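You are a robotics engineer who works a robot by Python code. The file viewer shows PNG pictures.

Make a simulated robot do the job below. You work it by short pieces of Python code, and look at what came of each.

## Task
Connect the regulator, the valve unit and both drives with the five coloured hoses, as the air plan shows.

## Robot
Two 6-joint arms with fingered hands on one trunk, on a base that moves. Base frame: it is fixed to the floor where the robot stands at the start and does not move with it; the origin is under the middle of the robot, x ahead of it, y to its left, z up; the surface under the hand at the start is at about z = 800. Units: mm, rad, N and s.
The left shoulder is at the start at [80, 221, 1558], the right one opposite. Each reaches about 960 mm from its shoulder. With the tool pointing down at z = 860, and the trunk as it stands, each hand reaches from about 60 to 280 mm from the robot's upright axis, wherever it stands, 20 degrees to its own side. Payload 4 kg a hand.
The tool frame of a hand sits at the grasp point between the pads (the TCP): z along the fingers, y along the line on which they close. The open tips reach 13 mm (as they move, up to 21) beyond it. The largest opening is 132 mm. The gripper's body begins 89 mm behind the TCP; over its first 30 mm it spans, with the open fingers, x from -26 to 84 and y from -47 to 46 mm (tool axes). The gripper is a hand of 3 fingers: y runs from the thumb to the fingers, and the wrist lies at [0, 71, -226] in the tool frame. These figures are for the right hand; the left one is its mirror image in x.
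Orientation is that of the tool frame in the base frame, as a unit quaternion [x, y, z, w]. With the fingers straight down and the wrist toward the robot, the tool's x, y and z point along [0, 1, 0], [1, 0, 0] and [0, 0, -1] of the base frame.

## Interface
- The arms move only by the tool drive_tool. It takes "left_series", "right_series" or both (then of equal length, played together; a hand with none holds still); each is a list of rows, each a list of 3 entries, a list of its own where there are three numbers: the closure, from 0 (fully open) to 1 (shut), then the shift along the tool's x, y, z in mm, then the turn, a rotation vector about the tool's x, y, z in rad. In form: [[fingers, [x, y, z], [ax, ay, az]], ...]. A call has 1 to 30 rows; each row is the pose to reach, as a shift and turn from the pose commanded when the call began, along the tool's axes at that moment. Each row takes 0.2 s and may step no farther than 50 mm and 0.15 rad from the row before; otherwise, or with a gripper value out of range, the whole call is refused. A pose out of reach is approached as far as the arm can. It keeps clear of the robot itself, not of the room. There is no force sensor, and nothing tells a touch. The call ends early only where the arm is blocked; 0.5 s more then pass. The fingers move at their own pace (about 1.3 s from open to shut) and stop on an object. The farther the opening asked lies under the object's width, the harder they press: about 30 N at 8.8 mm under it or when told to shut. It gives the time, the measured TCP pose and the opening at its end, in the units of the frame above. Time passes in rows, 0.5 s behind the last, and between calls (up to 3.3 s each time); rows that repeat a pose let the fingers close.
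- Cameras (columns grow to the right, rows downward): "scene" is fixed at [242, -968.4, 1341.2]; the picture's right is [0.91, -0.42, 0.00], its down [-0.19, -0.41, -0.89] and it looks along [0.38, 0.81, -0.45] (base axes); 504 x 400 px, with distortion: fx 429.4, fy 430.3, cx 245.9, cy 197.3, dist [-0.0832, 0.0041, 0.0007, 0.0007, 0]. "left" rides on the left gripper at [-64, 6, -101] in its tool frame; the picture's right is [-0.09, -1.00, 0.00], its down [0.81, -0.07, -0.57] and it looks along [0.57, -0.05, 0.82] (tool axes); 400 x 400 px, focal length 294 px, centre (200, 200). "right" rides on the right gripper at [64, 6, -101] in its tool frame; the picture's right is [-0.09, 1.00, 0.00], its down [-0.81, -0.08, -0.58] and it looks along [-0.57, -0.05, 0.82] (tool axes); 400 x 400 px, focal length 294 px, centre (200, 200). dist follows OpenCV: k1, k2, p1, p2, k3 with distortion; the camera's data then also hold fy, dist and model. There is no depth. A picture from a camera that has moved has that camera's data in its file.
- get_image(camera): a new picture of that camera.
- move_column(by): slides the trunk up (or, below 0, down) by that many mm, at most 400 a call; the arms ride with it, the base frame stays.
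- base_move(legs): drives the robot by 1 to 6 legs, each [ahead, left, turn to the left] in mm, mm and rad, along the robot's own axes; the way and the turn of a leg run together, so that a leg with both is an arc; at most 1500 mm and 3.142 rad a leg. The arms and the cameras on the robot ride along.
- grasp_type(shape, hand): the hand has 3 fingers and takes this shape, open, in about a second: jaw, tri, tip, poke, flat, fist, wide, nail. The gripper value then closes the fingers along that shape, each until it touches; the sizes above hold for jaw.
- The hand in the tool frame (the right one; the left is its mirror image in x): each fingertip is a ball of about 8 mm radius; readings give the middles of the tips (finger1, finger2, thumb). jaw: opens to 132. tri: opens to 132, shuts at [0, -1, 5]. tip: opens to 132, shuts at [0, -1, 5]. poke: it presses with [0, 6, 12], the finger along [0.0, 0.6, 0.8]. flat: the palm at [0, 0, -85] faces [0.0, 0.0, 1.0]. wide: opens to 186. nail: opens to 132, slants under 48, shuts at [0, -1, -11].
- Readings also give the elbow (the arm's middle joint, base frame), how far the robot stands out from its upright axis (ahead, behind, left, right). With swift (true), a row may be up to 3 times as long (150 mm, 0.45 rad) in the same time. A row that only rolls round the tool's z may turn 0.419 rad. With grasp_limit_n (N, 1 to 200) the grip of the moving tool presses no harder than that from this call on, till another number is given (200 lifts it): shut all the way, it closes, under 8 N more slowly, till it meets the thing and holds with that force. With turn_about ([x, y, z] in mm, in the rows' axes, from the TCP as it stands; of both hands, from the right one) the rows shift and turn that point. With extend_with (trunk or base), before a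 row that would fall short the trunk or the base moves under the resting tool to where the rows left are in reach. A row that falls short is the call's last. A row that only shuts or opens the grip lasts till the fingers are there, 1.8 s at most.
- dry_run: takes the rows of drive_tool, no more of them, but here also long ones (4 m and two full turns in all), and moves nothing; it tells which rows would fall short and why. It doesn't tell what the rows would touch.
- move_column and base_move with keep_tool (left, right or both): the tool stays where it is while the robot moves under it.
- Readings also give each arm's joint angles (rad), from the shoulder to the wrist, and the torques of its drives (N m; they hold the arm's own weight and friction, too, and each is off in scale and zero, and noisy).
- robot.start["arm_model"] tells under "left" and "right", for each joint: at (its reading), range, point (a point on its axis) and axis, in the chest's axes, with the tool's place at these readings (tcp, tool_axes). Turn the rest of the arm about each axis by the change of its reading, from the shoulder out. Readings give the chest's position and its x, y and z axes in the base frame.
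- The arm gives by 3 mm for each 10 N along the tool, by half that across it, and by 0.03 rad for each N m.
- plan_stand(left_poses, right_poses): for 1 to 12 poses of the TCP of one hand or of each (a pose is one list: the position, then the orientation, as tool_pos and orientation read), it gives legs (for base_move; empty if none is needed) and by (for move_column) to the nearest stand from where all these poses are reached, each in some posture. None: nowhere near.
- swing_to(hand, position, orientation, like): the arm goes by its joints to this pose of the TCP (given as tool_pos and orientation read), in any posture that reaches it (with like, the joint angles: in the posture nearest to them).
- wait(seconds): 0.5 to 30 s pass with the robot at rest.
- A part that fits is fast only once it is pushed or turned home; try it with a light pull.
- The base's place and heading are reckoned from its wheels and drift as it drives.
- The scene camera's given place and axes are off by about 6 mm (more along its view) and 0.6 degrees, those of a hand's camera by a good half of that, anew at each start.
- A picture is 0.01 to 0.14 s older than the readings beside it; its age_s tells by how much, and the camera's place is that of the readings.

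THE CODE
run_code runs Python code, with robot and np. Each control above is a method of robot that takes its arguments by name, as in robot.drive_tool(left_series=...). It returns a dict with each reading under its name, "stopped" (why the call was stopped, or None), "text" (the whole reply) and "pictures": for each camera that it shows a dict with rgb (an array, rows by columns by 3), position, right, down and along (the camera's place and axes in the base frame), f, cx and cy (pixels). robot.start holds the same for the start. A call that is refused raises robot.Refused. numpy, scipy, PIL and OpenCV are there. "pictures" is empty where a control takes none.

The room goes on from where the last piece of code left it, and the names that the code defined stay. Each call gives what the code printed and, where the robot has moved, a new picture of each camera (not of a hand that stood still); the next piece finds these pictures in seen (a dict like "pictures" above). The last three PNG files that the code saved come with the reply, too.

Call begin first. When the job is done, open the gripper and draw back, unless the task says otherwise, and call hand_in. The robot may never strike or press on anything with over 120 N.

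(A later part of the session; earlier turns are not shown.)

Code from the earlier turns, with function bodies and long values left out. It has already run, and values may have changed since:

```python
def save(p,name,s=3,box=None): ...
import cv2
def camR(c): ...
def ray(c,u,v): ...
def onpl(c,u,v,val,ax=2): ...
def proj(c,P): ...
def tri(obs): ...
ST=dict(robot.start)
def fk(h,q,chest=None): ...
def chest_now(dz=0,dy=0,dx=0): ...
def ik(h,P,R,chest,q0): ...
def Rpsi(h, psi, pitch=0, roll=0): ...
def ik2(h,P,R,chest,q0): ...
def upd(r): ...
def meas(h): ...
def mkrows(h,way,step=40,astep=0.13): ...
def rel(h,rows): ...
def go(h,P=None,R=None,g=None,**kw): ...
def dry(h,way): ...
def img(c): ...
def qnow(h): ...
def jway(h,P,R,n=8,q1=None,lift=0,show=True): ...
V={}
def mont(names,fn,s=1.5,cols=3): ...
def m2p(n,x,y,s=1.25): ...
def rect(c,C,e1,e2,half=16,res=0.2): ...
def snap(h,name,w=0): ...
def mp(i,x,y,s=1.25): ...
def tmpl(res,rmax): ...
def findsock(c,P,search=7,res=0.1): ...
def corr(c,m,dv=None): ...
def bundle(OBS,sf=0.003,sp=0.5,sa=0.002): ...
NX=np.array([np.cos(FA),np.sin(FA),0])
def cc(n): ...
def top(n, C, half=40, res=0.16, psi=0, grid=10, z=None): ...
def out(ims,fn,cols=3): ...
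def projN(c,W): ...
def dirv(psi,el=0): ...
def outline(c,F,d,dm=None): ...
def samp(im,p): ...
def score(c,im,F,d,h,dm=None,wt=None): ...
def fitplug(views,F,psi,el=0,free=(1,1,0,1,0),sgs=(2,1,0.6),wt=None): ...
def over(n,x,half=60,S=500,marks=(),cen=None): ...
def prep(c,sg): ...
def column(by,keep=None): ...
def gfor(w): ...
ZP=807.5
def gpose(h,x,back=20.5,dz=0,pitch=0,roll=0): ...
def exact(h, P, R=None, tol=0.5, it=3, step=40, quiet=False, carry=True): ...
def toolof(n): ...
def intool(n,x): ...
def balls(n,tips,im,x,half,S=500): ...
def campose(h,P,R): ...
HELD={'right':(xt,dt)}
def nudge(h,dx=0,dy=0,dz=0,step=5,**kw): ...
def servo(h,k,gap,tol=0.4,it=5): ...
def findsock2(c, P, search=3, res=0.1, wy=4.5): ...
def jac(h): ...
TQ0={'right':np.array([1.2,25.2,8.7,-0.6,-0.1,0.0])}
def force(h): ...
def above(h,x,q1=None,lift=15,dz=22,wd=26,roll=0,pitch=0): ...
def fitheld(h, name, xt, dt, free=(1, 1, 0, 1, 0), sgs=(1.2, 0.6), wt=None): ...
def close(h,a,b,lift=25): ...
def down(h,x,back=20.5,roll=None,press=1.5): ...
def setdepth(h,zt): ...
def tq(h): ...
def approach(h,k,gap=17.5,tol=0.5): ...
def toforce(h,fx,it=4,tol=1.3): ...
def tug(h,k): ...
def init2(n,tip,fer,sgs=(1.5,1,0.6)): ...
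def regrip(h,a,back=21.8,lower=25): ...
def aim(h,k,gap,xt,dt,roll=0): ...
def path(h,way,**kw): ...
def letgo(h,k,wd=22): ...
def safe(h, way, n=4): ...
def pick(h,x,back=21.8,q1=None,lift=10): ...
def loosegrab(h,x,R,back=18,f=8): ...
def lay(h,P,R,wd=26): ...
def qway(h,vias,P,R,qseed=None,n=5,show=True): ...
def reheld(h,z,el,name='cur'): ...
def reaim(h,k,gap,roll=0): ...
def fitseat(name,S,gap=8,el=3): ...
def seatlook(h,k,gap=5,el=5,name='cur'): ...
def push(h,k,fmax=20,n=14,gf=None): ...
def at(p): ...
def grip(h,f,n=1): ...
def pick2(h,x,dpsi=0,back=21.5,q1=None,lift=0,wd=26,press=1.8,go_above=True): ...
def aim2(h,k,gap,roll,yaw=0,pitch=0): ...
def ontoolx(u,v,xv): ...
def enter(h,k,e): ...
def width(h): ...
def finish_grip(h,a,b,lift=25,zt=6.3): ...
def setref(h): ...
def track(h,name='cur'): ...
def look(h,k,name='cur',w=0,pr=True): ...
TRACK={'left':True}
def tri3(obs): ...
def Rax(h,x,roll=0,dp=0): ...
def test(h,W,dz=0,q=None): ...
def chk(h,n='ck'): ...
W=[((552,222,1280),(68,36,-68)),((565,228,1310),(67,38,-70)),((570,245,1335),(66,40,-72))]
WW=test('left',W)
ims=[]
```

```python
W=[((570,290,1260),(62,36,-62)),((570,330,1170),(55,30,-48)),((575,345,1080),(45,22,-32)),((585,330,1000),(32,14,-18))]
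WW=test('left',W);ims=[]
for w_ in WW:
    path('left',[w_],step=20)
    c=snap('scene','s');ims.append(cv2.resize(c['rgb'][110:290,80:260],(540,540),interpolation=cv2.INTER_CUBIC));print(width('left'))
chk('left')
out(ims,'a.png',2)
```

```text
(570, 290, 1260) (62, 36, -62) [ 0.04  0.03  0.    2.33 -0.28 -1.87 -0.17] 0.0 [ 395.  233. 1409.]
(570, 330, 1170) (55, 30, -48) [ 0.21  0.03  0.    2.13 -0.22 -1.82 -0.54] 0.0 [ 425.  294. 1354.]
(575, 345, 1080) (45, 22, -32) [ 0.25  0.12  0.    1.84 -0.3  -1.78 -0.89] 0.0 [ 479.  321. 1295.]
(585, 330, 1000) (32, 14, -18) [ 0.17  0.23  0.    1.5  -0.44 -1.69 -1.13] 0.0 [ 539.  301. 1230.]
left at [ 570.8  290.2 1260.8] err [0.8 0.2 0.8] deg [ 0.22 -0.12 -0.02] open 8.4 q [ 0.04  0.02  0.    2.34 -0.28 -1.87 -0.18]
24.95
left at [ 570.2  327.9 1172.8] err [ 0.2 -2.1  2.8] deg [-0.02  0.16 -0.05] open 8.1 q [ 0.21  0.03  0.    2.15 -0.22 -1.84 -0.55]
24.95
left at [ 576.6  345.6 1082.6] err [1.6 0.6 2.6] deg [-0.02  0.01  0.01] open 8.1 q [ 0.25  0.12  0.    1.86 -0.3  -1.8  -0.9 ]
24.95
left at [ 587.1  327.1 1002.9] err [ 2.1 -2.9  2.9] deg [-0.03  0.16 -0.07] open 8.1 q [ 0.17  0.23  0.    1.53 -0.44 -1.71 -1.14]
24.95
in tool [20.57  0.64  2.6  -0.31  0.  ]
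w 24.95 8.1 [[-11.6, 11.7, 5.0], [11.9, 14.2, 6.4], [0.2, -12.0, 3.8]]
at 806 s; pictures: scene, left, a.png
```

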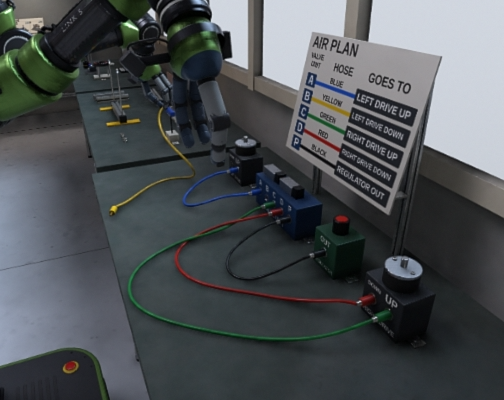

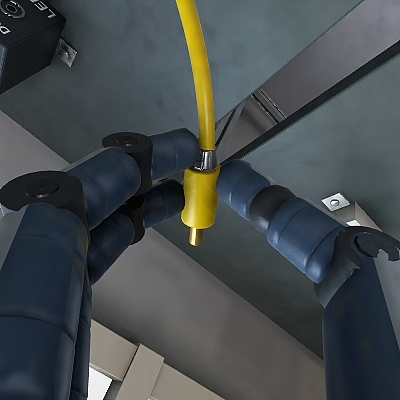

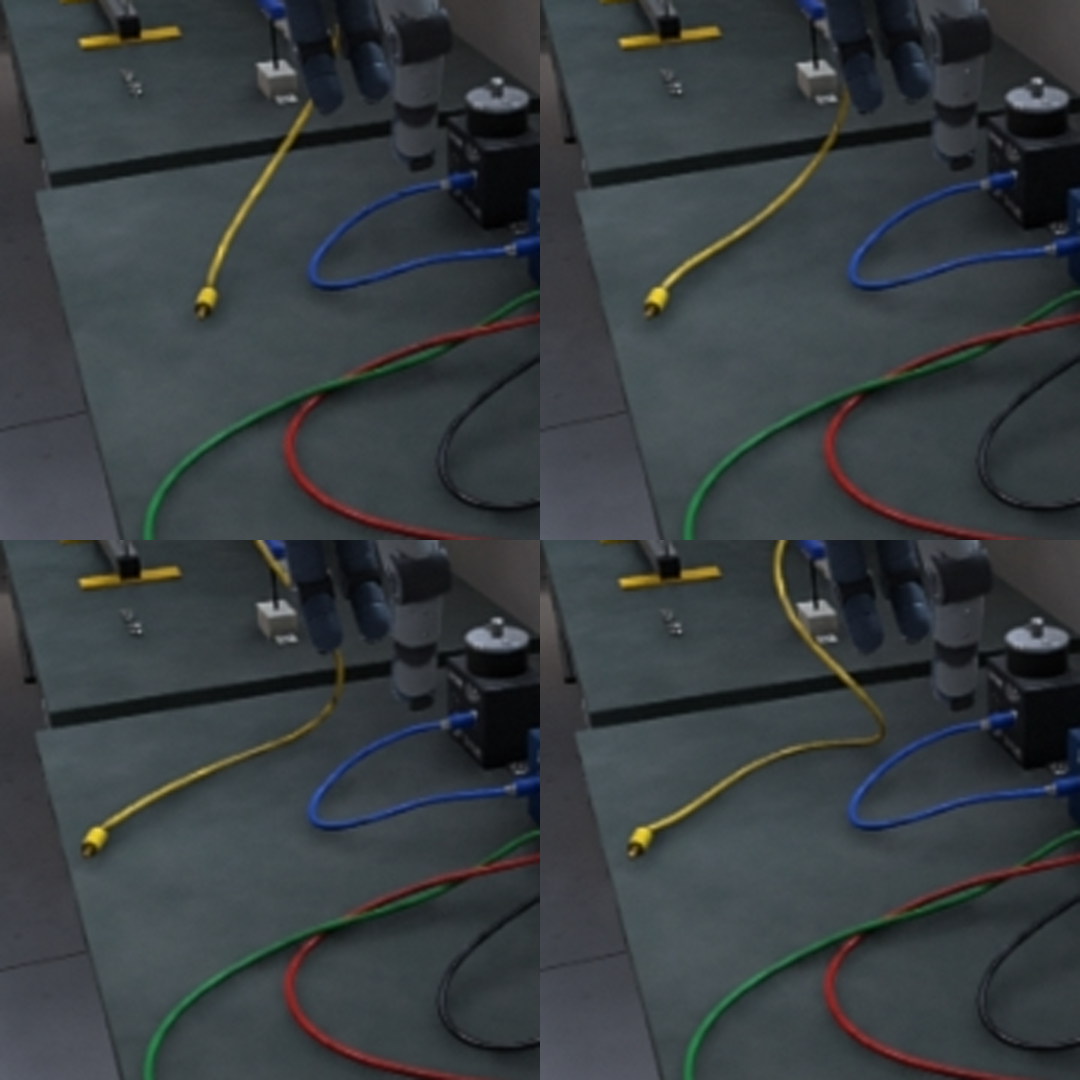

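```python
c=cc('s') if False else None
snap('scene','s');save(V['s'],'c.png',8,(90,180,150,230))
for uv in [(111.3,214.5),(113.5,210),(116.5,206.5),(125,203),(145,188),(170,178),(193,176)]:
    print(uv,onpl(cc('s'),*uv,ZP))
print([onpl(cc('s'),*uv,800.) for uv in [(92.5,174),(104,220),(118,280)]])
print(qnow('right'),chest_now()[0] if isinstance(chest_now(),tuple) else chest_now())
for dz in (0,-50,-100):
  for z,pit in ((814,0),(900,0)):
    print(dz,z,ik2('right',np.array([326,37,z]),Rpsi('right',-130,pit,3),chest_now(dz),np.array([-0.7,0.2,0,1.4,0.3,-1.8,0.8])))
```

```text
(111.3, 214.5) [331.34  45.75 807.5 ]
(113.5, 210) [340.69  68.09 807.5 ]
(116.5, 206.5) [351.37  84.6  807.5 ]
(125, 203) [376.06  95.28 807.5 ]
(145, 188) [447.12 165.32 807.5 ]
(170, 178) [532.5  202.68 807.5 ]
(193, 176) [600.65 187.12 807.5 ]
[array([320.88, 354.93, 800.  ]), array([310.6 ,  38.46, 800.  ]), array([ 299.19, -226.24,  800.  ])]
[ 0.5   0.1   0.    2.13 -0.57 -1.75 -2.28] [   3.7    0.7 1566.5]
0 814 (array([-0.64,  0.05,  0.  ,  1.18,  0.63, -1.43,  1.18]), np.float64(1.7124161530946395e-13))
0 900 (array([-0.64, -0.03,  0.  ,  1.53,  0.63, -1.65,  1.34]), np.float64(4.8980529118426e-13))
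-50 814 (array([-0.64, -0.01,  0.  ,  1.4 ,  0.63, -1.56,  1.28]), np.float64(1.6287734295071726e-13))
-50 900 (array([-0.64, -0.04,  0.  ,  1.69,  0.64, -1.77,  1.43]), np.float64(6.275676751874483e-13))
-100 814 (array([-0.64, -0.04,  0.  ,  1.58,  0.63, -1.69,  1.37]), np.float64(1.7209647128071246e-13))
-100 900 (array([-0.64, -0.04,  0.  ,  1.83,  0.66, -1.89,  1.52]), np.float64(2.7369336236123374e-11))
at 806 s; pictures: c.png
```

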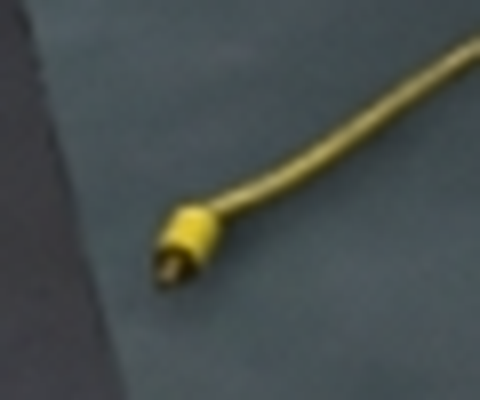

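```python
Pv=np.array([344,78,880.]);Rv=Rpsi('right',-115,0,3)
w=jway('right',Pv,Rv,q1=np.array([-0.7,0.0,0,1.4,0.6,-1.6,1.0]),n=12,lift=0);print(safe('right',w))
print(np.array([x_[0]+x_[1]@[0,71,-226] for x_ in w]).T.round(0))
print(ST['left_elbow'],meas('left')[0]+meas('left')[1]@[0,71,-226])
```

```text
q target [-0.71  0.13  0.    1.28  0.59 -1.69  1.13] e 0.0
[[ 484.23  529.64  563.25  585.03  595.2   593.82  580.78  555.79  518.76  470.11  411.1   344.  ]
 [-415.3  -354.62 -291.99 -230.19 -171.22 -116.4   -66.63  -22.67   14.64   44.38   65.67   78.  ]
 [1128.87 1110.33 1093.74 1077.2  1058.94 1037.62 1012.7   984.62  954.8   925.55  899.65  880.  ]]
True
[[ 434.  458.  477.  491.  499.  502.  498.  489.  474.  453.  427.  398.]
 [-371. -338. -301. -262. -220. -178. -135.  -92.  -51.  -13.   22.   53.]
 [1356. 1336. 1314. 1292. 1270. 1247. 1224. 1201. 1178. 1155. 1132. 1109.]]
[201.8, 238.8, 1211.0] [ 541.19  298.52 1233.54]
at 806 s; pictures: none, as the robot has not moved
```

```python
go('right',g=gfor(26),quiet=True)
path('right',w,step=35)
save(snap('right','r1',0.5),'b.png',2)
chk('left')
save(snap('scene','s'),'c.png',3,(60,60,360,320))
```

```text
right at [341.6  81.2 881.9] err [-2.4  3.2  1.9] deg [-0.09 -0.05 -0.26] open 25.2 q [-0.72  0.13  0.    1.29  0.59 -1.69  1.15]
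in tool [20.57  0.63  2.6  -0.34  0.  ]
w 24.95 8.1 [[-11.6, 11.7, 5.0], [11.9, 14.2, 6.4], [0.2, -12.0, 3.8]]
at 814 s; pictures: scene, right, b.png, c.png
```

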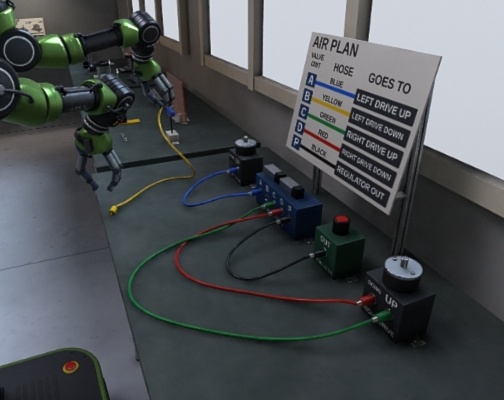

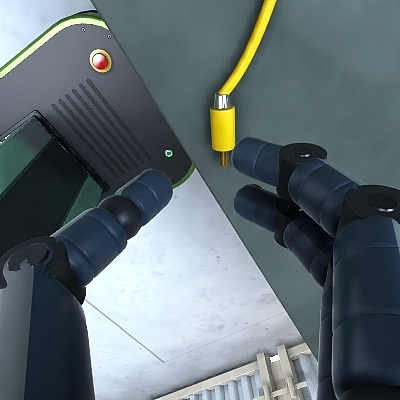

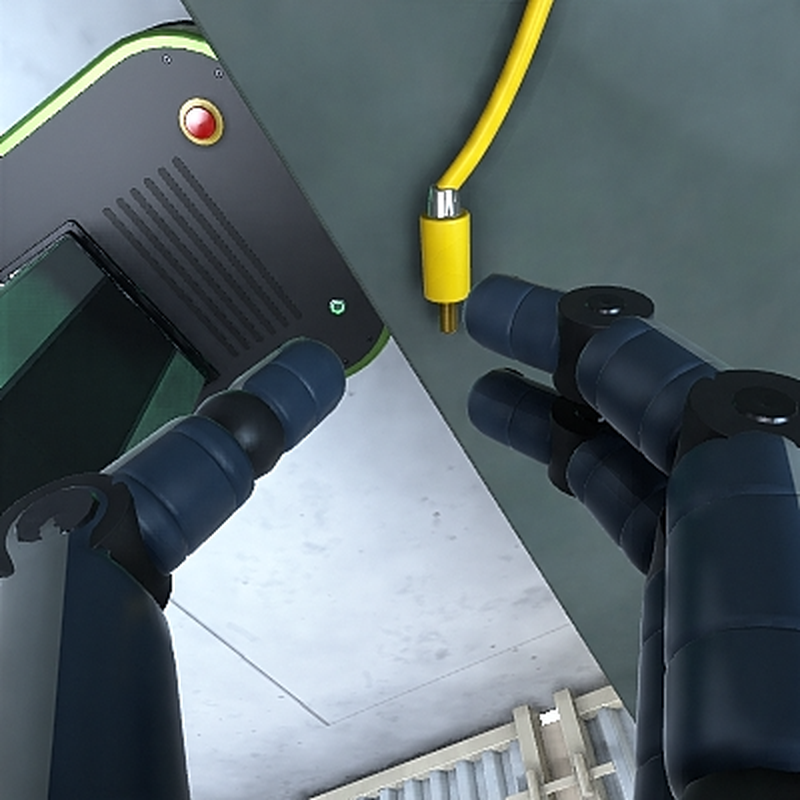

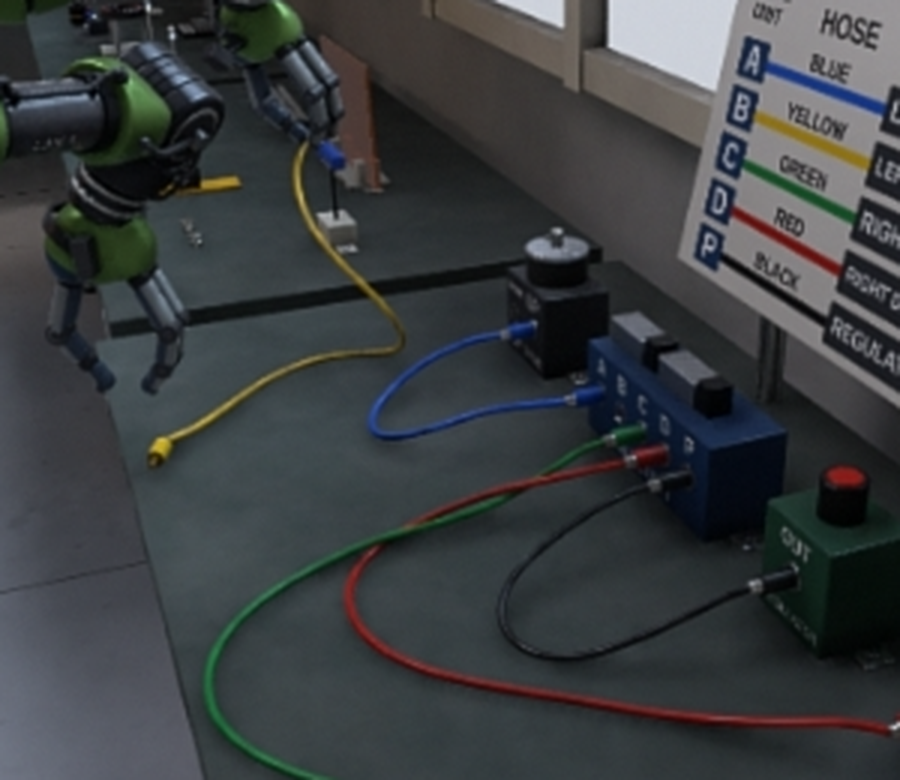

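```python
y2=init2('r1',(449/2,330/2),(443/2,190/2))
print([onpl(cc('r1'),u/2,v/2,800.) for u,v in [(390,335),(260,130)]])
xx=pick2('right',y2,dpsi=0,back=21.8,wd=24,press=2.5,q1=qnow('right'))
print(width('right'),width('left'))
```

```text
plug [ 353.08   59.29  807.5  -116.34    0.  ] len 47
[array([327.3 ,  51.84, 800.  ]), array([330.51, 128.4 , 800.  ])]
right at [363.9  80.4 837.4] err [1.15 1.58 1.4 ] deg [-0.03  0.09 -0.  ] open 23.7 q [-0.69  0.22  0.    1.04  0.58 -1.56  1.05]
plug [ 352.88   58.81  807.5  -116.62    0.  ]
right at [363.7  77.8 820.6] err [ 1.05 -0.5   1.6 ] deg [-0.09  0.19  0.25] cmdoff [ 2.15 -2.43 -0.18] open 23.7
in tool [-22.86  -3.    13.01  -0.34  -0.04]
trim [-1.71 -0.33  0.  ] z 820.6
in tool [-22.92  -3.11  13.1   -0.28  -0.04]
trim [-1.85 -0.33  0.  ] z 820.7
in tool [-21.27  -1.32  12.06  -0.15  -0.02]
trim [0.39 0.39 0.  ] z 819.6
right at [361.7  80.3 815.6] err [-0.24  4.96  4.64] deg [0.2  0.37 0.1 ] open 23.9 q [-0.68  0.25  0.    0.92  0.59 -1.49  0.99]
in tool [-21.33  -0.51   6.5   -0.35  -0.02]
grip 6 9.2 [[12.3, 10.0, 4.9], [-12.2, 12.4, 4.1], [-0.5, -15.3, 3.6]] [361.6  80.4 815.6]
in tool [-21.29  -1.75   6.5   -1.82   0.  ]
right at [361.7  77.9 836.1] err [-0.24  2.56  0.14] deg [0.07 0.15 0.09] open 8.8 q [-0.68  0.21  0.    1.05  0.58 -1.56  1.05]
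width 25.299999999999997 [[12.3, 10.0, 4.9], [-12.2, 12.4, 4.1], [0.1, -14.1, 3.3]]
in tool [-21.13  -1.65   6.3   -2.63   0.  ]
in tool [-21.15  -1.66   6.3   -2.62  -0.21]
25.299999999999997 24.95
at 825 s; pictures: scene, right, a.png
```

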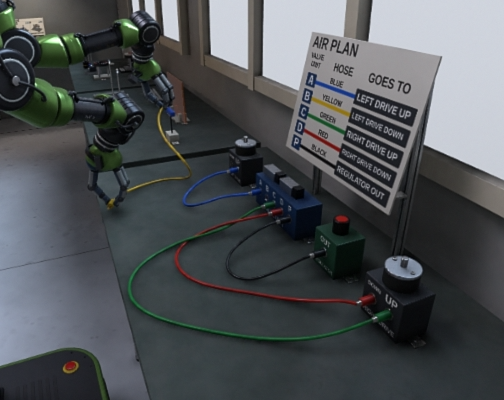

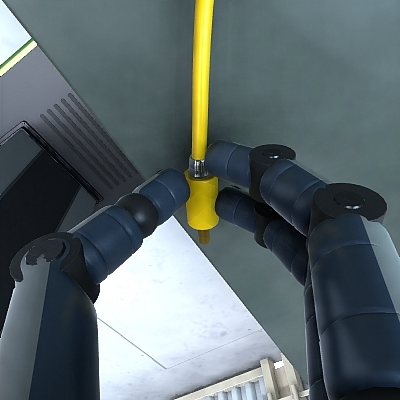

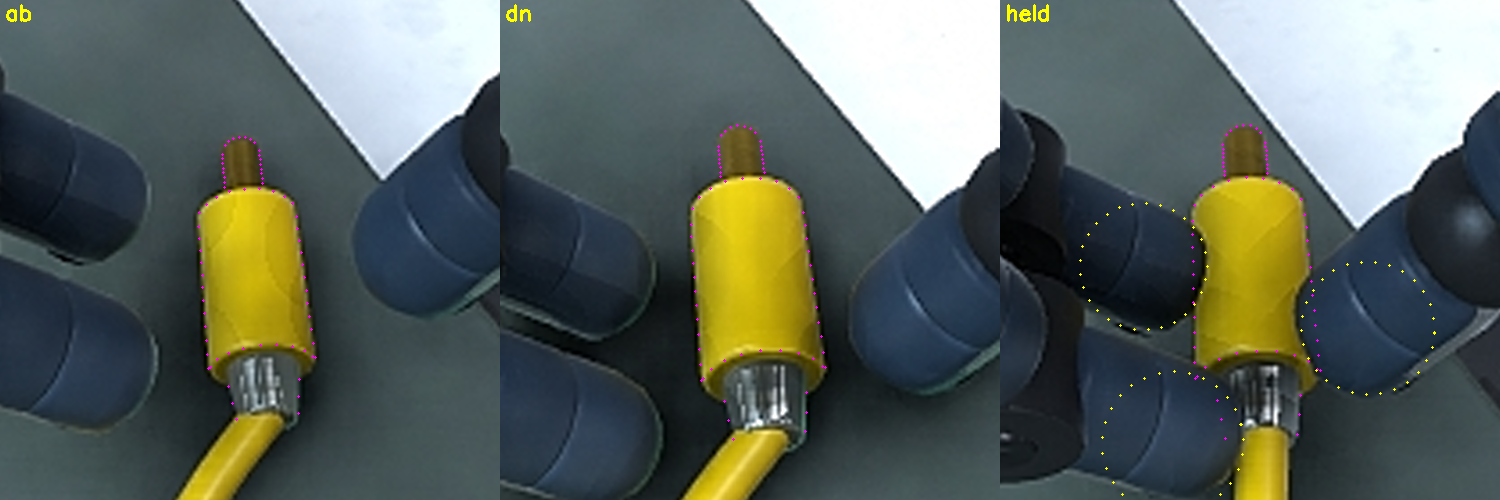

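```python
h='right';a,b=HELD[h];HELD[h]=(a+np.array([-0.83,0,1])*0.3,b);setref(h)
WR=test('right',[((385,40,865),(-105,0,4)),((425,-10,880),(-82,0,5)),((460,-45,885),(-60,0,5)),((495,-65,885),(-40,0,3))])
WL=test('left',[((590,270,965),(20,8,-10))])
test('right',[((580,-95,880),(-10,0,0))],dz=-110);test('left',[((615,235,930),(8,3,-6))],dz=-110);test('left',[((615,235,930),(8,3,-6))],dz=-215);test('left',[((590,270,965),(20,8,-10))],dz=-110);test('right',[((495,-65,885),(-40,0,3))],dz=-110,q=np.array([-0.4,0.3,0,1.2,-0.5,-1.7,-0.5]))
```

```text
(385, 40, 865) (-105, 0, 4) [-0.6   0.19  0.    1.16  0.47 -1.77  0.86] 0.0 [ 438.   26. 1095.]
(425, -10, 880) (-82, 0, 5) [-0.5   0.23  0.    1.16  0.22 -1.96  0.39] 0.0 [ 476.   -3. 1111.]
(460, -45, 885) (-60, 0, 5) [-0.44  0.28  0.    1.1  -0.05 -1.99 -0.09] 0.0 [ 504.  -19. 1116.]
(495, -65, 885) (-40, 0, 3) [-0.42  0.38  0.    0.95 -0.28 -1.91 -0.47] 0.0 [ 533.  -20. 1114.]
(590, 270, 965) (20, 8, -10) [ 0.02  0.31  0.    1.31 -0.54 -1.67 -1.22] 0.0 [ 571.  230. 1198.]
(580, -95, 880) (-10, 0, 0) [-0.36  0.48  0.    1.09 -0.62 -1.91 -1.15] 0.0 [ 592.  -25. 1106.]
(615, 235, 930) (8, 3, -6) [-0.06  0.43  0.    1.34 -0.61 -1.81 -1.48] 0.0 [ 610.  187. 1162.]
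(615, 235, 930) (8, 3, -6) [-0.06  0.48  0.    1.56 -0.67 -2.01 -1.66] 5.4 [ 610.  187. 1162.]
(590, 270, 965) (20, 8, -10) [ 0.02  0.33  0.    1.59 -0.58 -1.93 -1.39] 0.0 [ 571.  230. 1198.]
(495, -65, 885) (-40, 0, 3) [-0.4   0.21  0.    1.45 -0.33 -2.01 -0.62] 53.6 [ 533.  -20. 1114.]
at 825 s; pictures: none, as the robot has not moved
```

```python
WR=test('right',[((385,40,860),(-105,0,6)),((425,-10,868),(-82,3,10)),((460,-45,872),(-60,5,10)),((495,-65,875),(-40,6,7)),((535,-80,878),(-22,8,3))])
path('right',WR,step=25)
print(width('right'),width('left'))
path('left',WL,step=20)
ims=[chk('right'),chk('left')];out(ims,'a.png',2)
save(snap('scene','s'),'c.png',3,(60,60,360,320))
```

```text
(385, 40, 860) (-105, 0, 6) [-0.62  0.18  0.    1.16  0.45 -1.74  0.86] 0.0 [ 430.   28. 1092.]
(425, -10, 868) (-82, 3, 10) [-0.54  0.19  0.    1.18  0.17 -1.87  0.44] 0.0 [ 454.    6. 1103.]
(460, -45, 872) (-60, 5, 10) [-0.48  0.23  0.    1.15 -0.09 -1.9  -0.01] 0.0 [ 477.  -13. 1106.]
(495, -65, 875) (-40, 6, 7) [-0.45  0.3   0.    1.05 -0.31 -1.84 -0.39] 0.0 [ 505.  -17. 1107.]
(535, -80, 878) (-22, 8, 3) [-0.43  0.38  0.    0.92 -0.52 -1.71 -0.67] 0.0 [ 528.  -13. 1105.]
right at [535.  -77.2 879.4] err [0.  2.8 1.4] deg [-0.01  0.17  0.13] open 8.8 q [-0.44  0.37  0.    0.94 -0.52 -1.73 -0.67]
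25.299999999999997 24.95
left at [591.3 268.9 968.9] err [ 1.3 -1.1  3.9] deg [-0.12 -0.31  0.07] open 8.1 q [ 0.01  0.29  0.    1.35 -0.54 -1.68 -1.22]
in tool [-21.54  -1.7    6.6   -2.87   0.  ]
w 25.299999999999997 8.8 [[12.3, 10.0, 4.9], [-12.2, 12.4, 4.1], [0.1, -14.1, 3.3]]
in tool [20.59  0.57  2.6  -0.57  0.  ]
w 24.95 8.1 [[-11.6, 11.7, 5.0], [11.9, 14.2, 6.4], [0.2, -12.0, 3.8]]
at 830 s; pictures: scene, right, left, a.png, c.png
```

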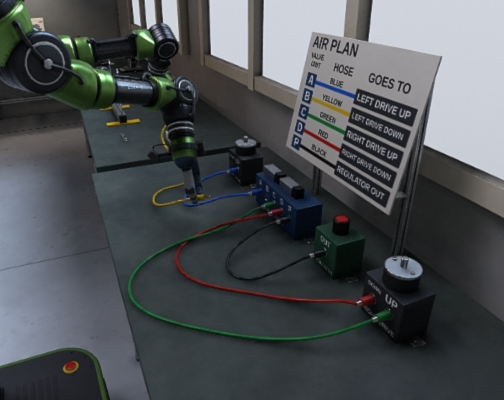

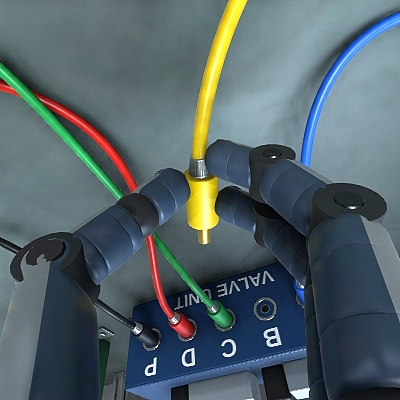

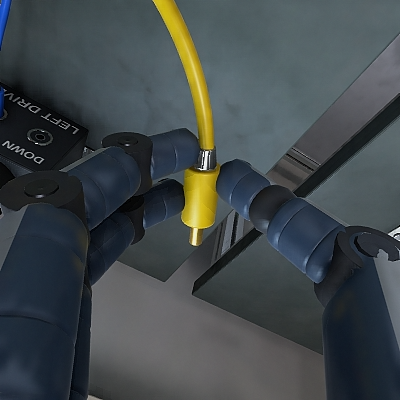

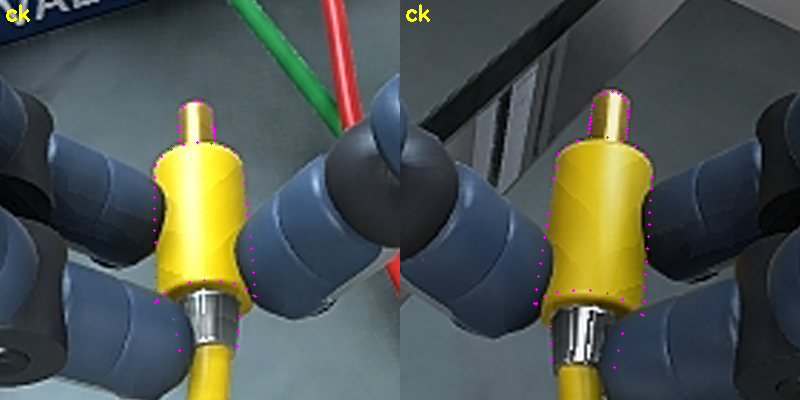

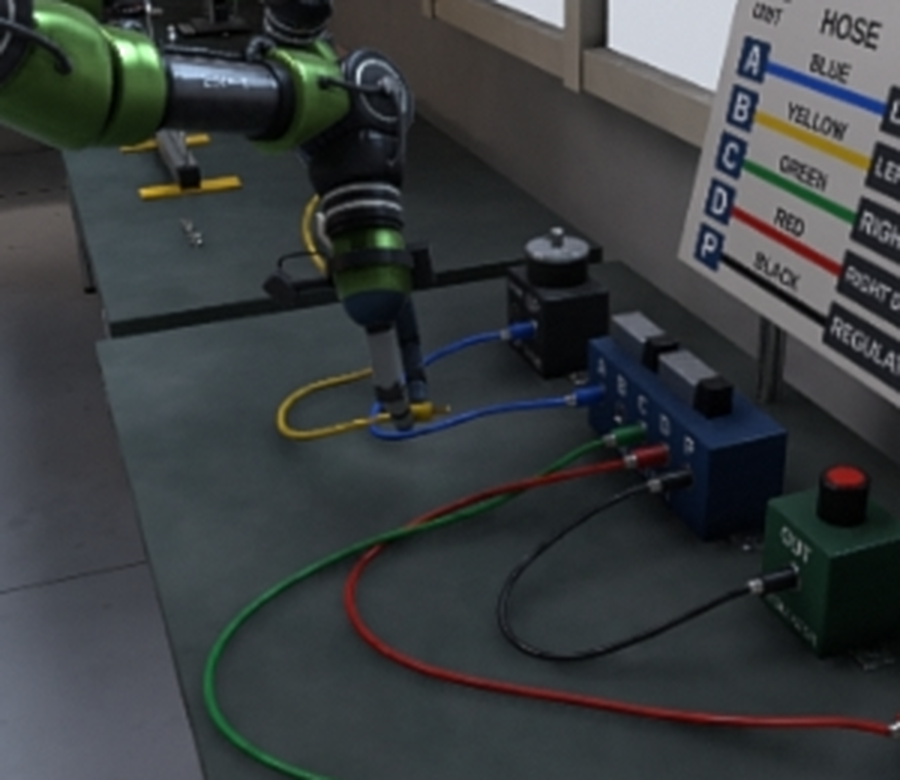

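```python
test('left',[((605,230,905),(8,8,-6))],dz=-215);test('right',[((590,-100,862),(-5,6,0))],dz=-215);test('right',[((535,-80,878),(-22,8,3)),((590,-100,862),(-5,6,0))],dz=-90)
column(-90,'both')
WR=test('right',[((590,-100,862),(-5,6,0))]);WL=test('left',[((605,230,905),(8,8,-6))])
path('right',WR,step=20);path('left',WL,step=20)
column(-120,'both')
print(width('right'),width('left'))
P,R=aim2('right','B',28,0,1,0.5);print(P,R,ik2('right',P,R,chest_now(),qnow('right')))
P2,R2=aim2('right','B',-8,0,1,0.5);print(ik2('right',P2,R2,chest_now(),qnow('right')))
ims=[chk('right'),chk('left')];out(ims,'a.png',2)
```

```text
(605, 230, 905) (8, 8, -6) [-0.08  0.39  0.    1.63 -0.66 -1.96 -1.57] 0.0 [ 580.  179. 1135.]
(590, -100, 862) (-5, 6, 0) [-0.37  0.43  0.    1.43 -0.74 -2.01 -1.34] 0.0 [ 573.  -27. 1087.]
(535, -80, 878) (-22, 8, 3) [-0.43  0.31  0.    1.3  -0.56 -1.98 -0.83] 0.0 [ 528.  -13. 1105.]
(590, -100, 862) (-5, 6, 0) [-0.37  0.43  0.    1.06 -0.67 -1.72 -1.1 ] 0.0 [ 573.  -27. 1087.]
chest [4.6, 0.9, 1477.9] None [array([589.4, 268.7, 969.7]), array([535.8, -77.1, 881. ])]
(590, -100, 862) (-5, 6, 0) [-0.37  0.43  0.    1.05 -0.67 -1.72 -1.09] 0.0 [ 573.  -27. 1087.]
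(605, 230, 905) (8, 8, -6) [-0.08  0.33  0.    1.34 -0.61 -1.68 -1.36] 0.0 [ 580.  179. 1135.]
right at [ 590.9 -101.   859.9] err [ 0.9 -1.  -2.1] deg [-0.06  0.27 -0.28] open 8.7 q [-0.37  0.43  0.    1.06 -0.67 -1.72 -1.09]
left at [606.3 229.4 904.5] err [ 1.3 -0.6 -0.5] deg [-0.2   0.11 -0.15] open 8.1 q [-0.08  0.33  0.    1.36 -0.61 -1.68 -1.36]
chest [5.1, 0.3, 1357.2] None [array([606.1, 229.7, 905.6]), array([ 590. , -101. ,  860.9])]
25.0 24.95
[ 670.23 -102.42  852.3 ] [[-1.   -0.02  0.01]
 [-0.02  1.   -0.  ]
 [-0.01 -0.   -1.  ]] (array([-0.31,  0.71,  0.  ,  0.91, -0.68, -1.79, -1.37]), np.float64(2.162447151484966e-13))
(array([-0.29,  0.89,  0.  ,  0.59, -0.67, -1.66, -1.29]), np.float64(3.792405531909949e-13))
in tool [-21.45  -1.7    6.6   -3.31   0.  ]
w 25.0 8.7 [[12.3, 10.0, 4.9], [-12.2, 12.4, 4.1], [0.1, -13.8, 3.0]]
in tool [20.54  0.55  2.6  -0.78  0.  ]
w 24.95 8.1 [[-11.6, 11.7, 5.0], [11.9, 14.2, 6.4], [0.2, -12.0, 3.8]]
at 837 s; pictures: scene, right, left, a.png
```

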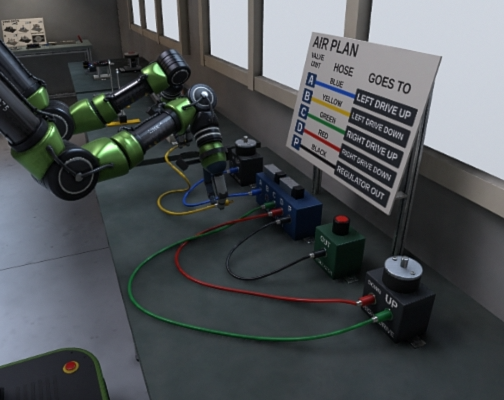

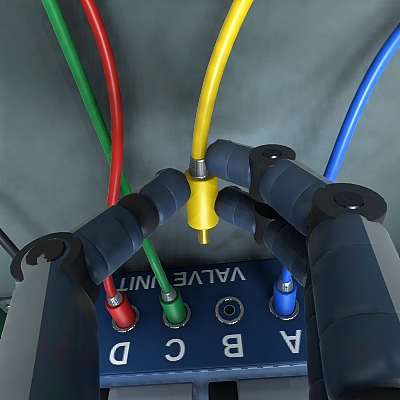

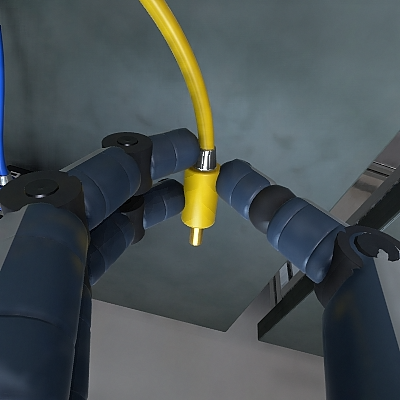

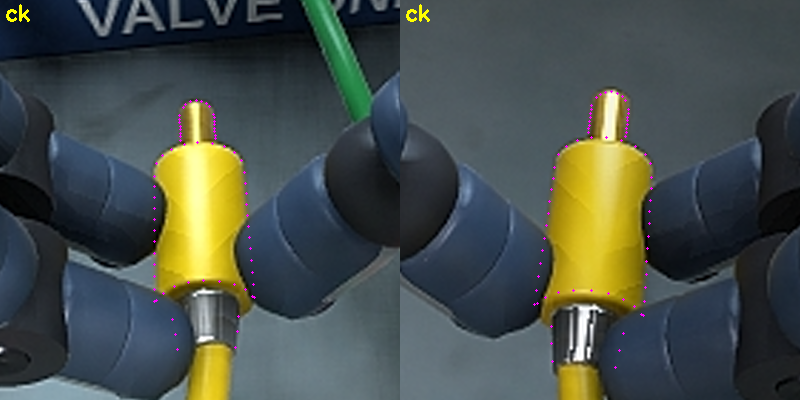

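```python
h='right';k='B';TRACK[h]=True
path(h,[(P-NX*25+[0,0,2],R),(P,R)],step=12)
TQ0[h]=tq(h)
x,S,e=approach(h,k)
out([over('cur',x,50,500,marks=[S])],'a.png',1);save(V['cur'],'b.png',2)
```

```text
right at [ 670.2 -101.2  850.1] err [-0.03  1.22 -2.2 ] deg [0.02 0.27 0.12] open 8.7 q [-0.31  0.69  0.    0.94 -0.69 -1.8  -1.38]
  [y 0.2 yaw -3.3 el 0.2 w 25.0] gap 28.6  tip dy 0.74 dz -1.29 | yaw 0.7 el 0.1 | sock 0.79 [-0.  -0.3 -0.6] cmd-meas [ 0.6 -0.4  1.7] F [0. 0. 0.]
  [y 0.2 yaw -3.3 el 0.7 w 25.0] gap 19.6  tip dy -0.12 dz -1.28 | yaw 0.6 el -0.3 | sock 0.80 [-0.  -0.5 -0.1] cmd-meas [-1.3  0.1  2. ] F [-0.8 -0.2  1.1]
  [y 0.0 yaw -2.9 el 0.3 w 25.0] gap 19.7  tip dy 0.27 dz 1.00 | yaw 1.1 el 0.2 | sock 0.78 [ 0.   0.1 -1.2] cmd-meas [ 0.5 -0.8  1.8] F [-0.5  0.2  0.8]
  [y 0.0 yaw -2.7 el -0.1 w 25.0] gap 17.1  tip dy 0.77 dz -0.39 | yaw 1.3 el 0.4 | sock 0.79 [0. 0. 0.] cmd-meas [-0.3 -1.3  1.6] F [-0.2  0.2  0.4]
  [y 0.2 yaw -3.3 el -0.3 w 25.0] gap 17.1  tip dy 0.53 dz 0.89 | yaw 0.6 el 0.7 | sock 0.76 [ 0.   0.2 -0.3] cmd-meas [-0.4 -1.9  1. ] F [-0.9 -0.1  1. ]
  [y -0.0 yaw -2.6 el -0.2 w 25.0] gap 16.5  tip dy -0.76 dz 0.72 | yaw 1.4 el 0.6 | sock 0.78 [-0.  -0.4 -0.5] cmd-meas [-0.9 -0.1  0.7] F [-0.5 -0.1  0.8]
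at 842 s; pictures: scene, right, a.png, b.png
```

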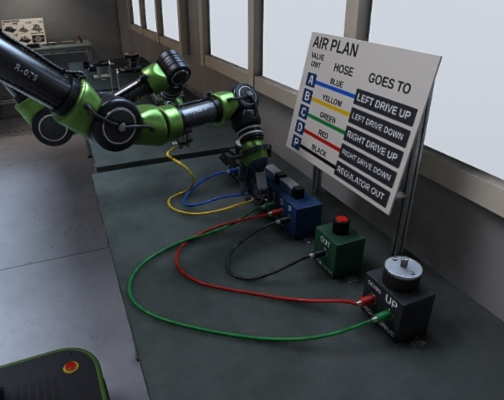

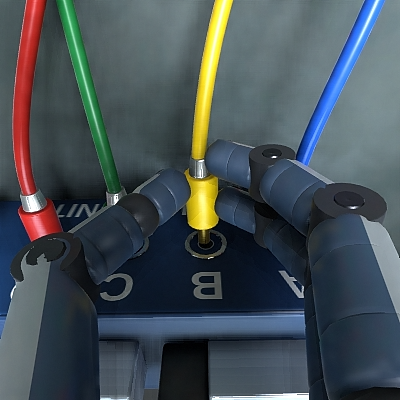

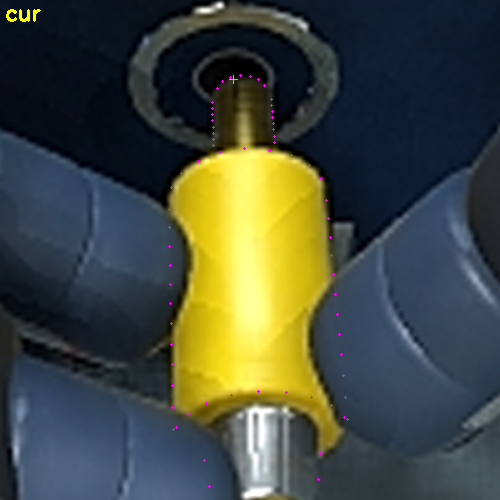

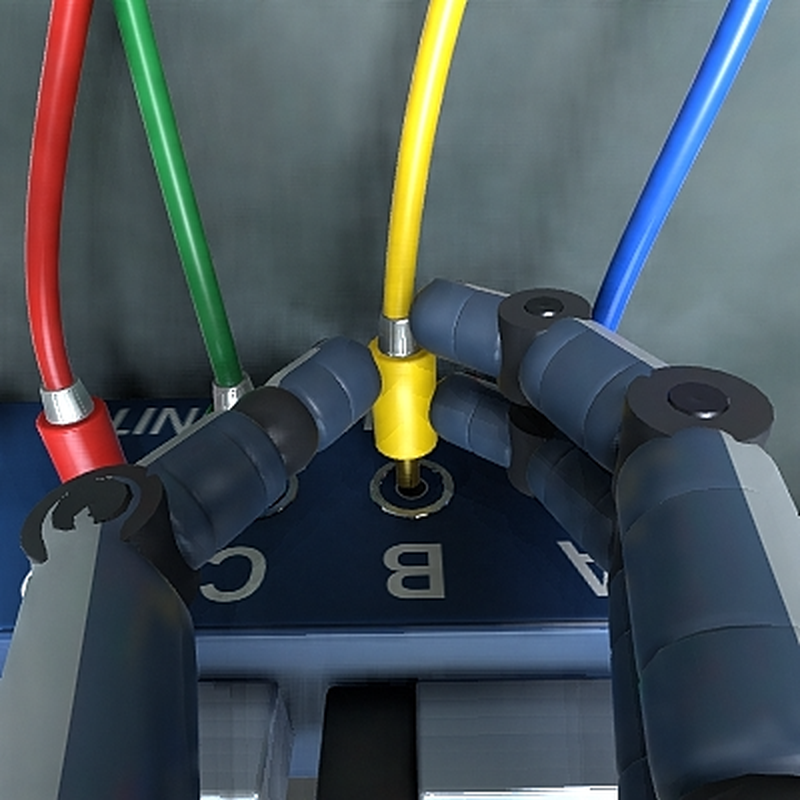

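```python
nudge(h,0,0.45,-0.25);x,S,e=look(h,k)
ims,e=enter(h,k,e);out(ims,'a.png',2)
```

```text
[y 0.0 yaw -2.7 el -0.3 w 25.0] gap 17.4  tip dy -0.17 dz 0.74 | yaw 1.2 el 0.7 | sock 0.77 [ 0.   0.4 -0.7] cmd-meas [-0.1 -1.2  0.7] F [-0.4  0.2  0.4]
  [y -0.0 yaw -2.6 el 0.9 w 25.0] gap 14.3  tip dy -0.11 dz -0.15 | yaw 1.4 el -0.6 | sock 0.70 [ 0.   0.2 -0.6] cmd-meas [-1.  -1.   0.8] F [ 0.3  0.1 -0.3]
gap 13.9  tip dy -0.45 dz 0.81 | yaw 1.4 el -0.5 | sock 0.68 [-0.  -0.4 -1.4] cmd-meas [ 0.1 -0.   0.8] F [ 0.4  0.2 -0.2]
gap 11.8  tip dy 0.07 dz -0.48 | yaw 1.4 el -0.5 | sock 0.69 [0.  0.2 0.2] cmd-meas [ 0.  -1.1  0.4] F [0.9 0.5 0.1]
gap 10.5  tip dy 0.35 dz -1.10 | yaw 1.4 el -0.5 | sock 0.64 [-0.  -0.5  0.3] cmd-meas [ 0.7 -0.8  1. ] F [ 3.   0.5 -0.3]
at 845 s; pictures: scene, right, a.png
```

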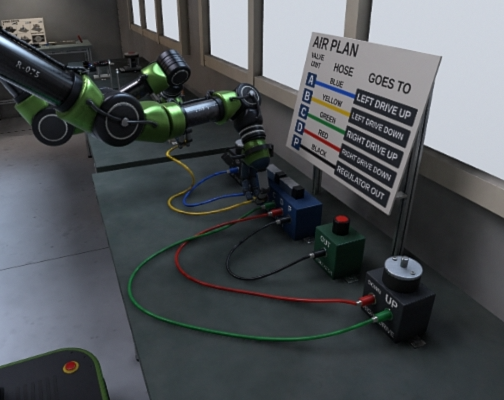

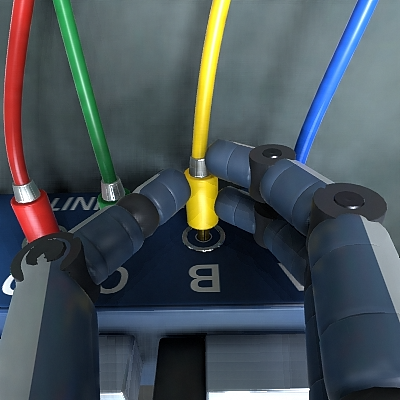

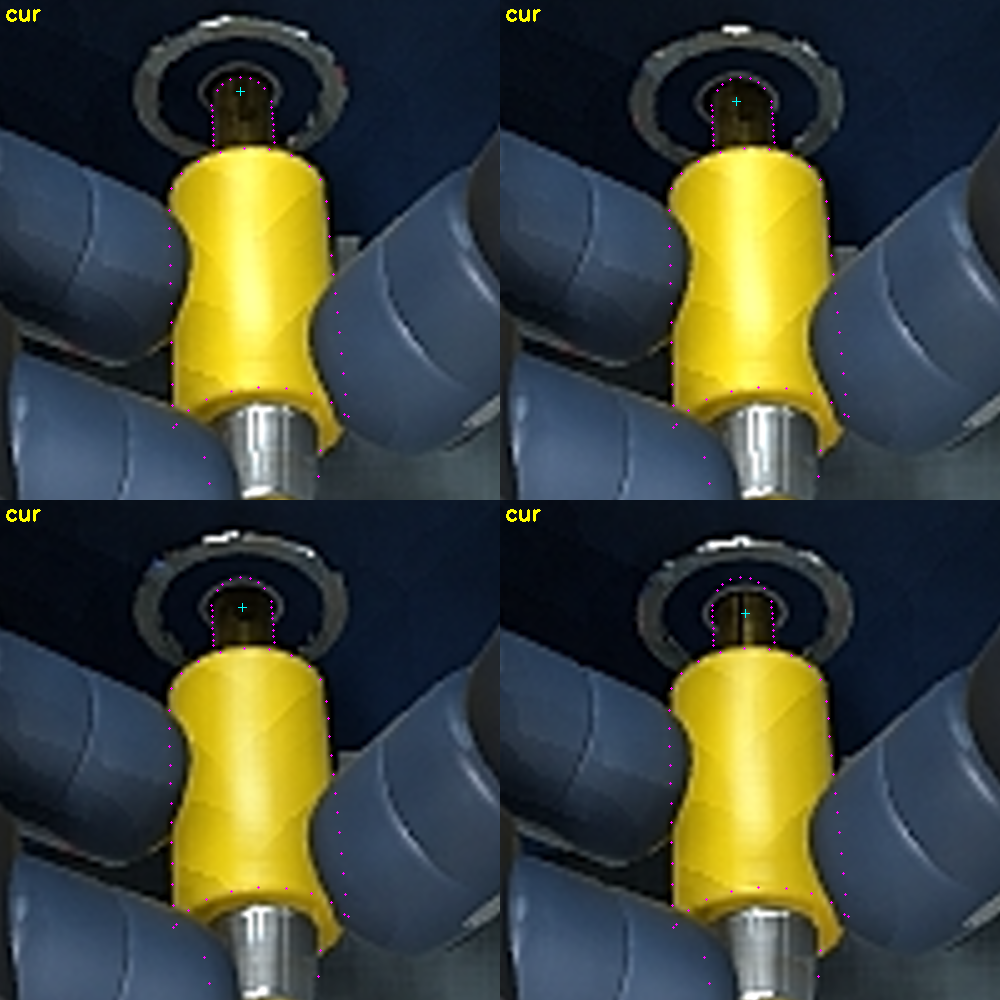

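```python
nudge(h,3,0,0.4);x,S,e=look(h,k)
if e[0]<10:
    ims=push(h,k,gf=17);out(ims[-6:],'a.png',3)
```

```text
gap 9.1  tip dy 0.06 dz -0.36 | yaw 1.4 el -0.6 | sock 0.62 [-0.  -0.4 -0.7] cmd-meas [ 2.3 -0.6  1.6] F [ 5.6  0.2 -0. ]
gap 7.5  tip dy 0.06 dz -0.69 | yaw 1.3 el -0.7 | sock 0.50 [0. 0. 0.] cmd-meas [ 2.6 -1.1  1.6] F [ 4.3 -0.3  0.7]
gap 5.3  tip dy -0.31 dz -0.32 | yaw 1.3 el -0.8 | sock 0.45 [0. 0. 0.] cmd-meas [ 2.5 -0.7  1.4] F [ 8.  -0.3  0.1]
gap 4.0  tip dy -0.61 dz 0.09 | yaw 1.3 el -0.8 | sock 0.36 [0. 0. 0.] cmd-meas [ 3.2 -0.4  1.4] F [10.3 -0.5  1.1]
gap 4.5  tip dy -0.59 dz -0.45 | yaw 1.4 el -1.1 | sock 0.29 [0. 0. 0.] cmd-meas [ 5.7 -0.4  2. ] F [12.2  0.3  1.2]
gap 2.4  tip dy -1.33 dz -0.57 | yaw 1.4 el -1.1 | sock 0.20 [0. 0. 0.] cmd-meas [5.6 0.3 2.2] F [14.9 -0.1  0.1]
gap -1.3  tip dy 0.38 dz 0.13 | yaw 1.4 el -1.1 | sock 0.08 [0. 0. 0.] cmd-meas [ 3.8 -1.3  2. ] F [11.4  0.1  1.1]
gap -2.2  tip dy -0.26 dz 0.79 | yaw 1.3 el -1.2 | sock 0.01 [0. 0. 0.] cmd-meas [ 4.9 -0.8  1.4] F [14.   0.1  0.7]
at 849 s; pictures: scene, right, a.png
```

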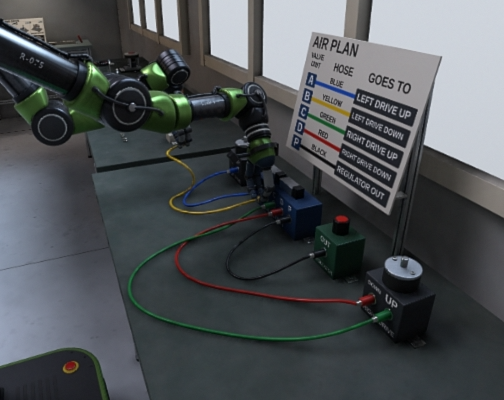

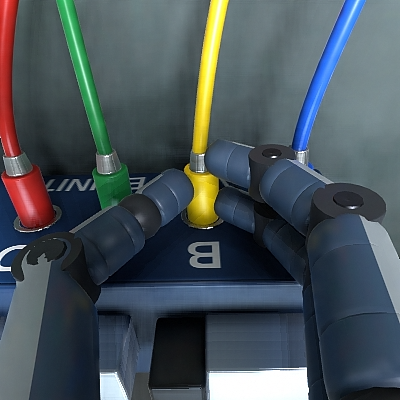

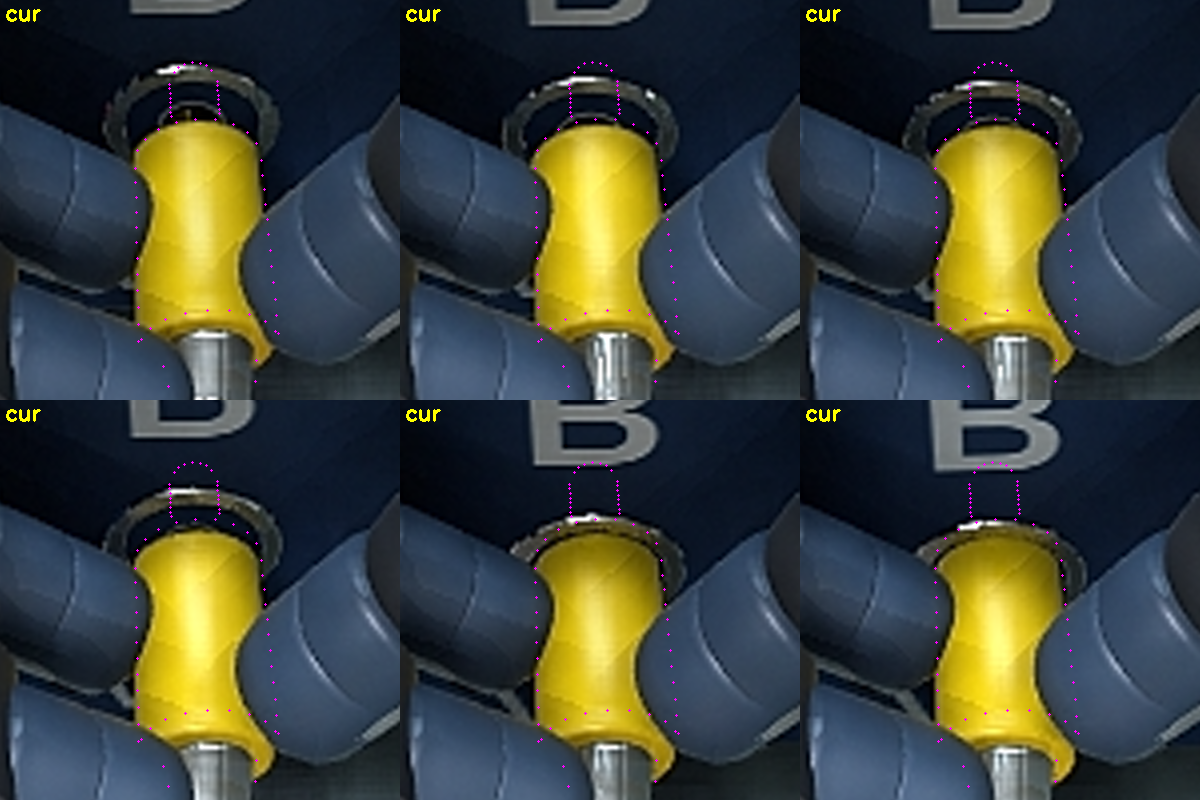

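```python
im,e=tug(h,k)
im2=letgo(h,k,20)
out([im,im2],'a.png',2);save(V['cur'],'b.png',2);print(width('left'))
```

```text
neutral [-1.08 -1.85  0.38]
pull [-3.95 -0.92 -0.32]
gap -0.8  tip dy -0.28 dz 1.49 | yaw 1.4 el -0.3 | sock 0.06 [0. 0. 0.] cmd-meas [-1.7 -0.  -1. ] F [-3.9 -0.9 -0.3]
seat [ 6.59 -0.59 -0.23]
neutral [ 0.3  -0.63  0.78]
seated gap 0.5771226702609736 [ 719.09 -104.99  846.01   -2.94    0.  ]
24.95
at 858 s; pictures: scene, right, a.png, b.png
```

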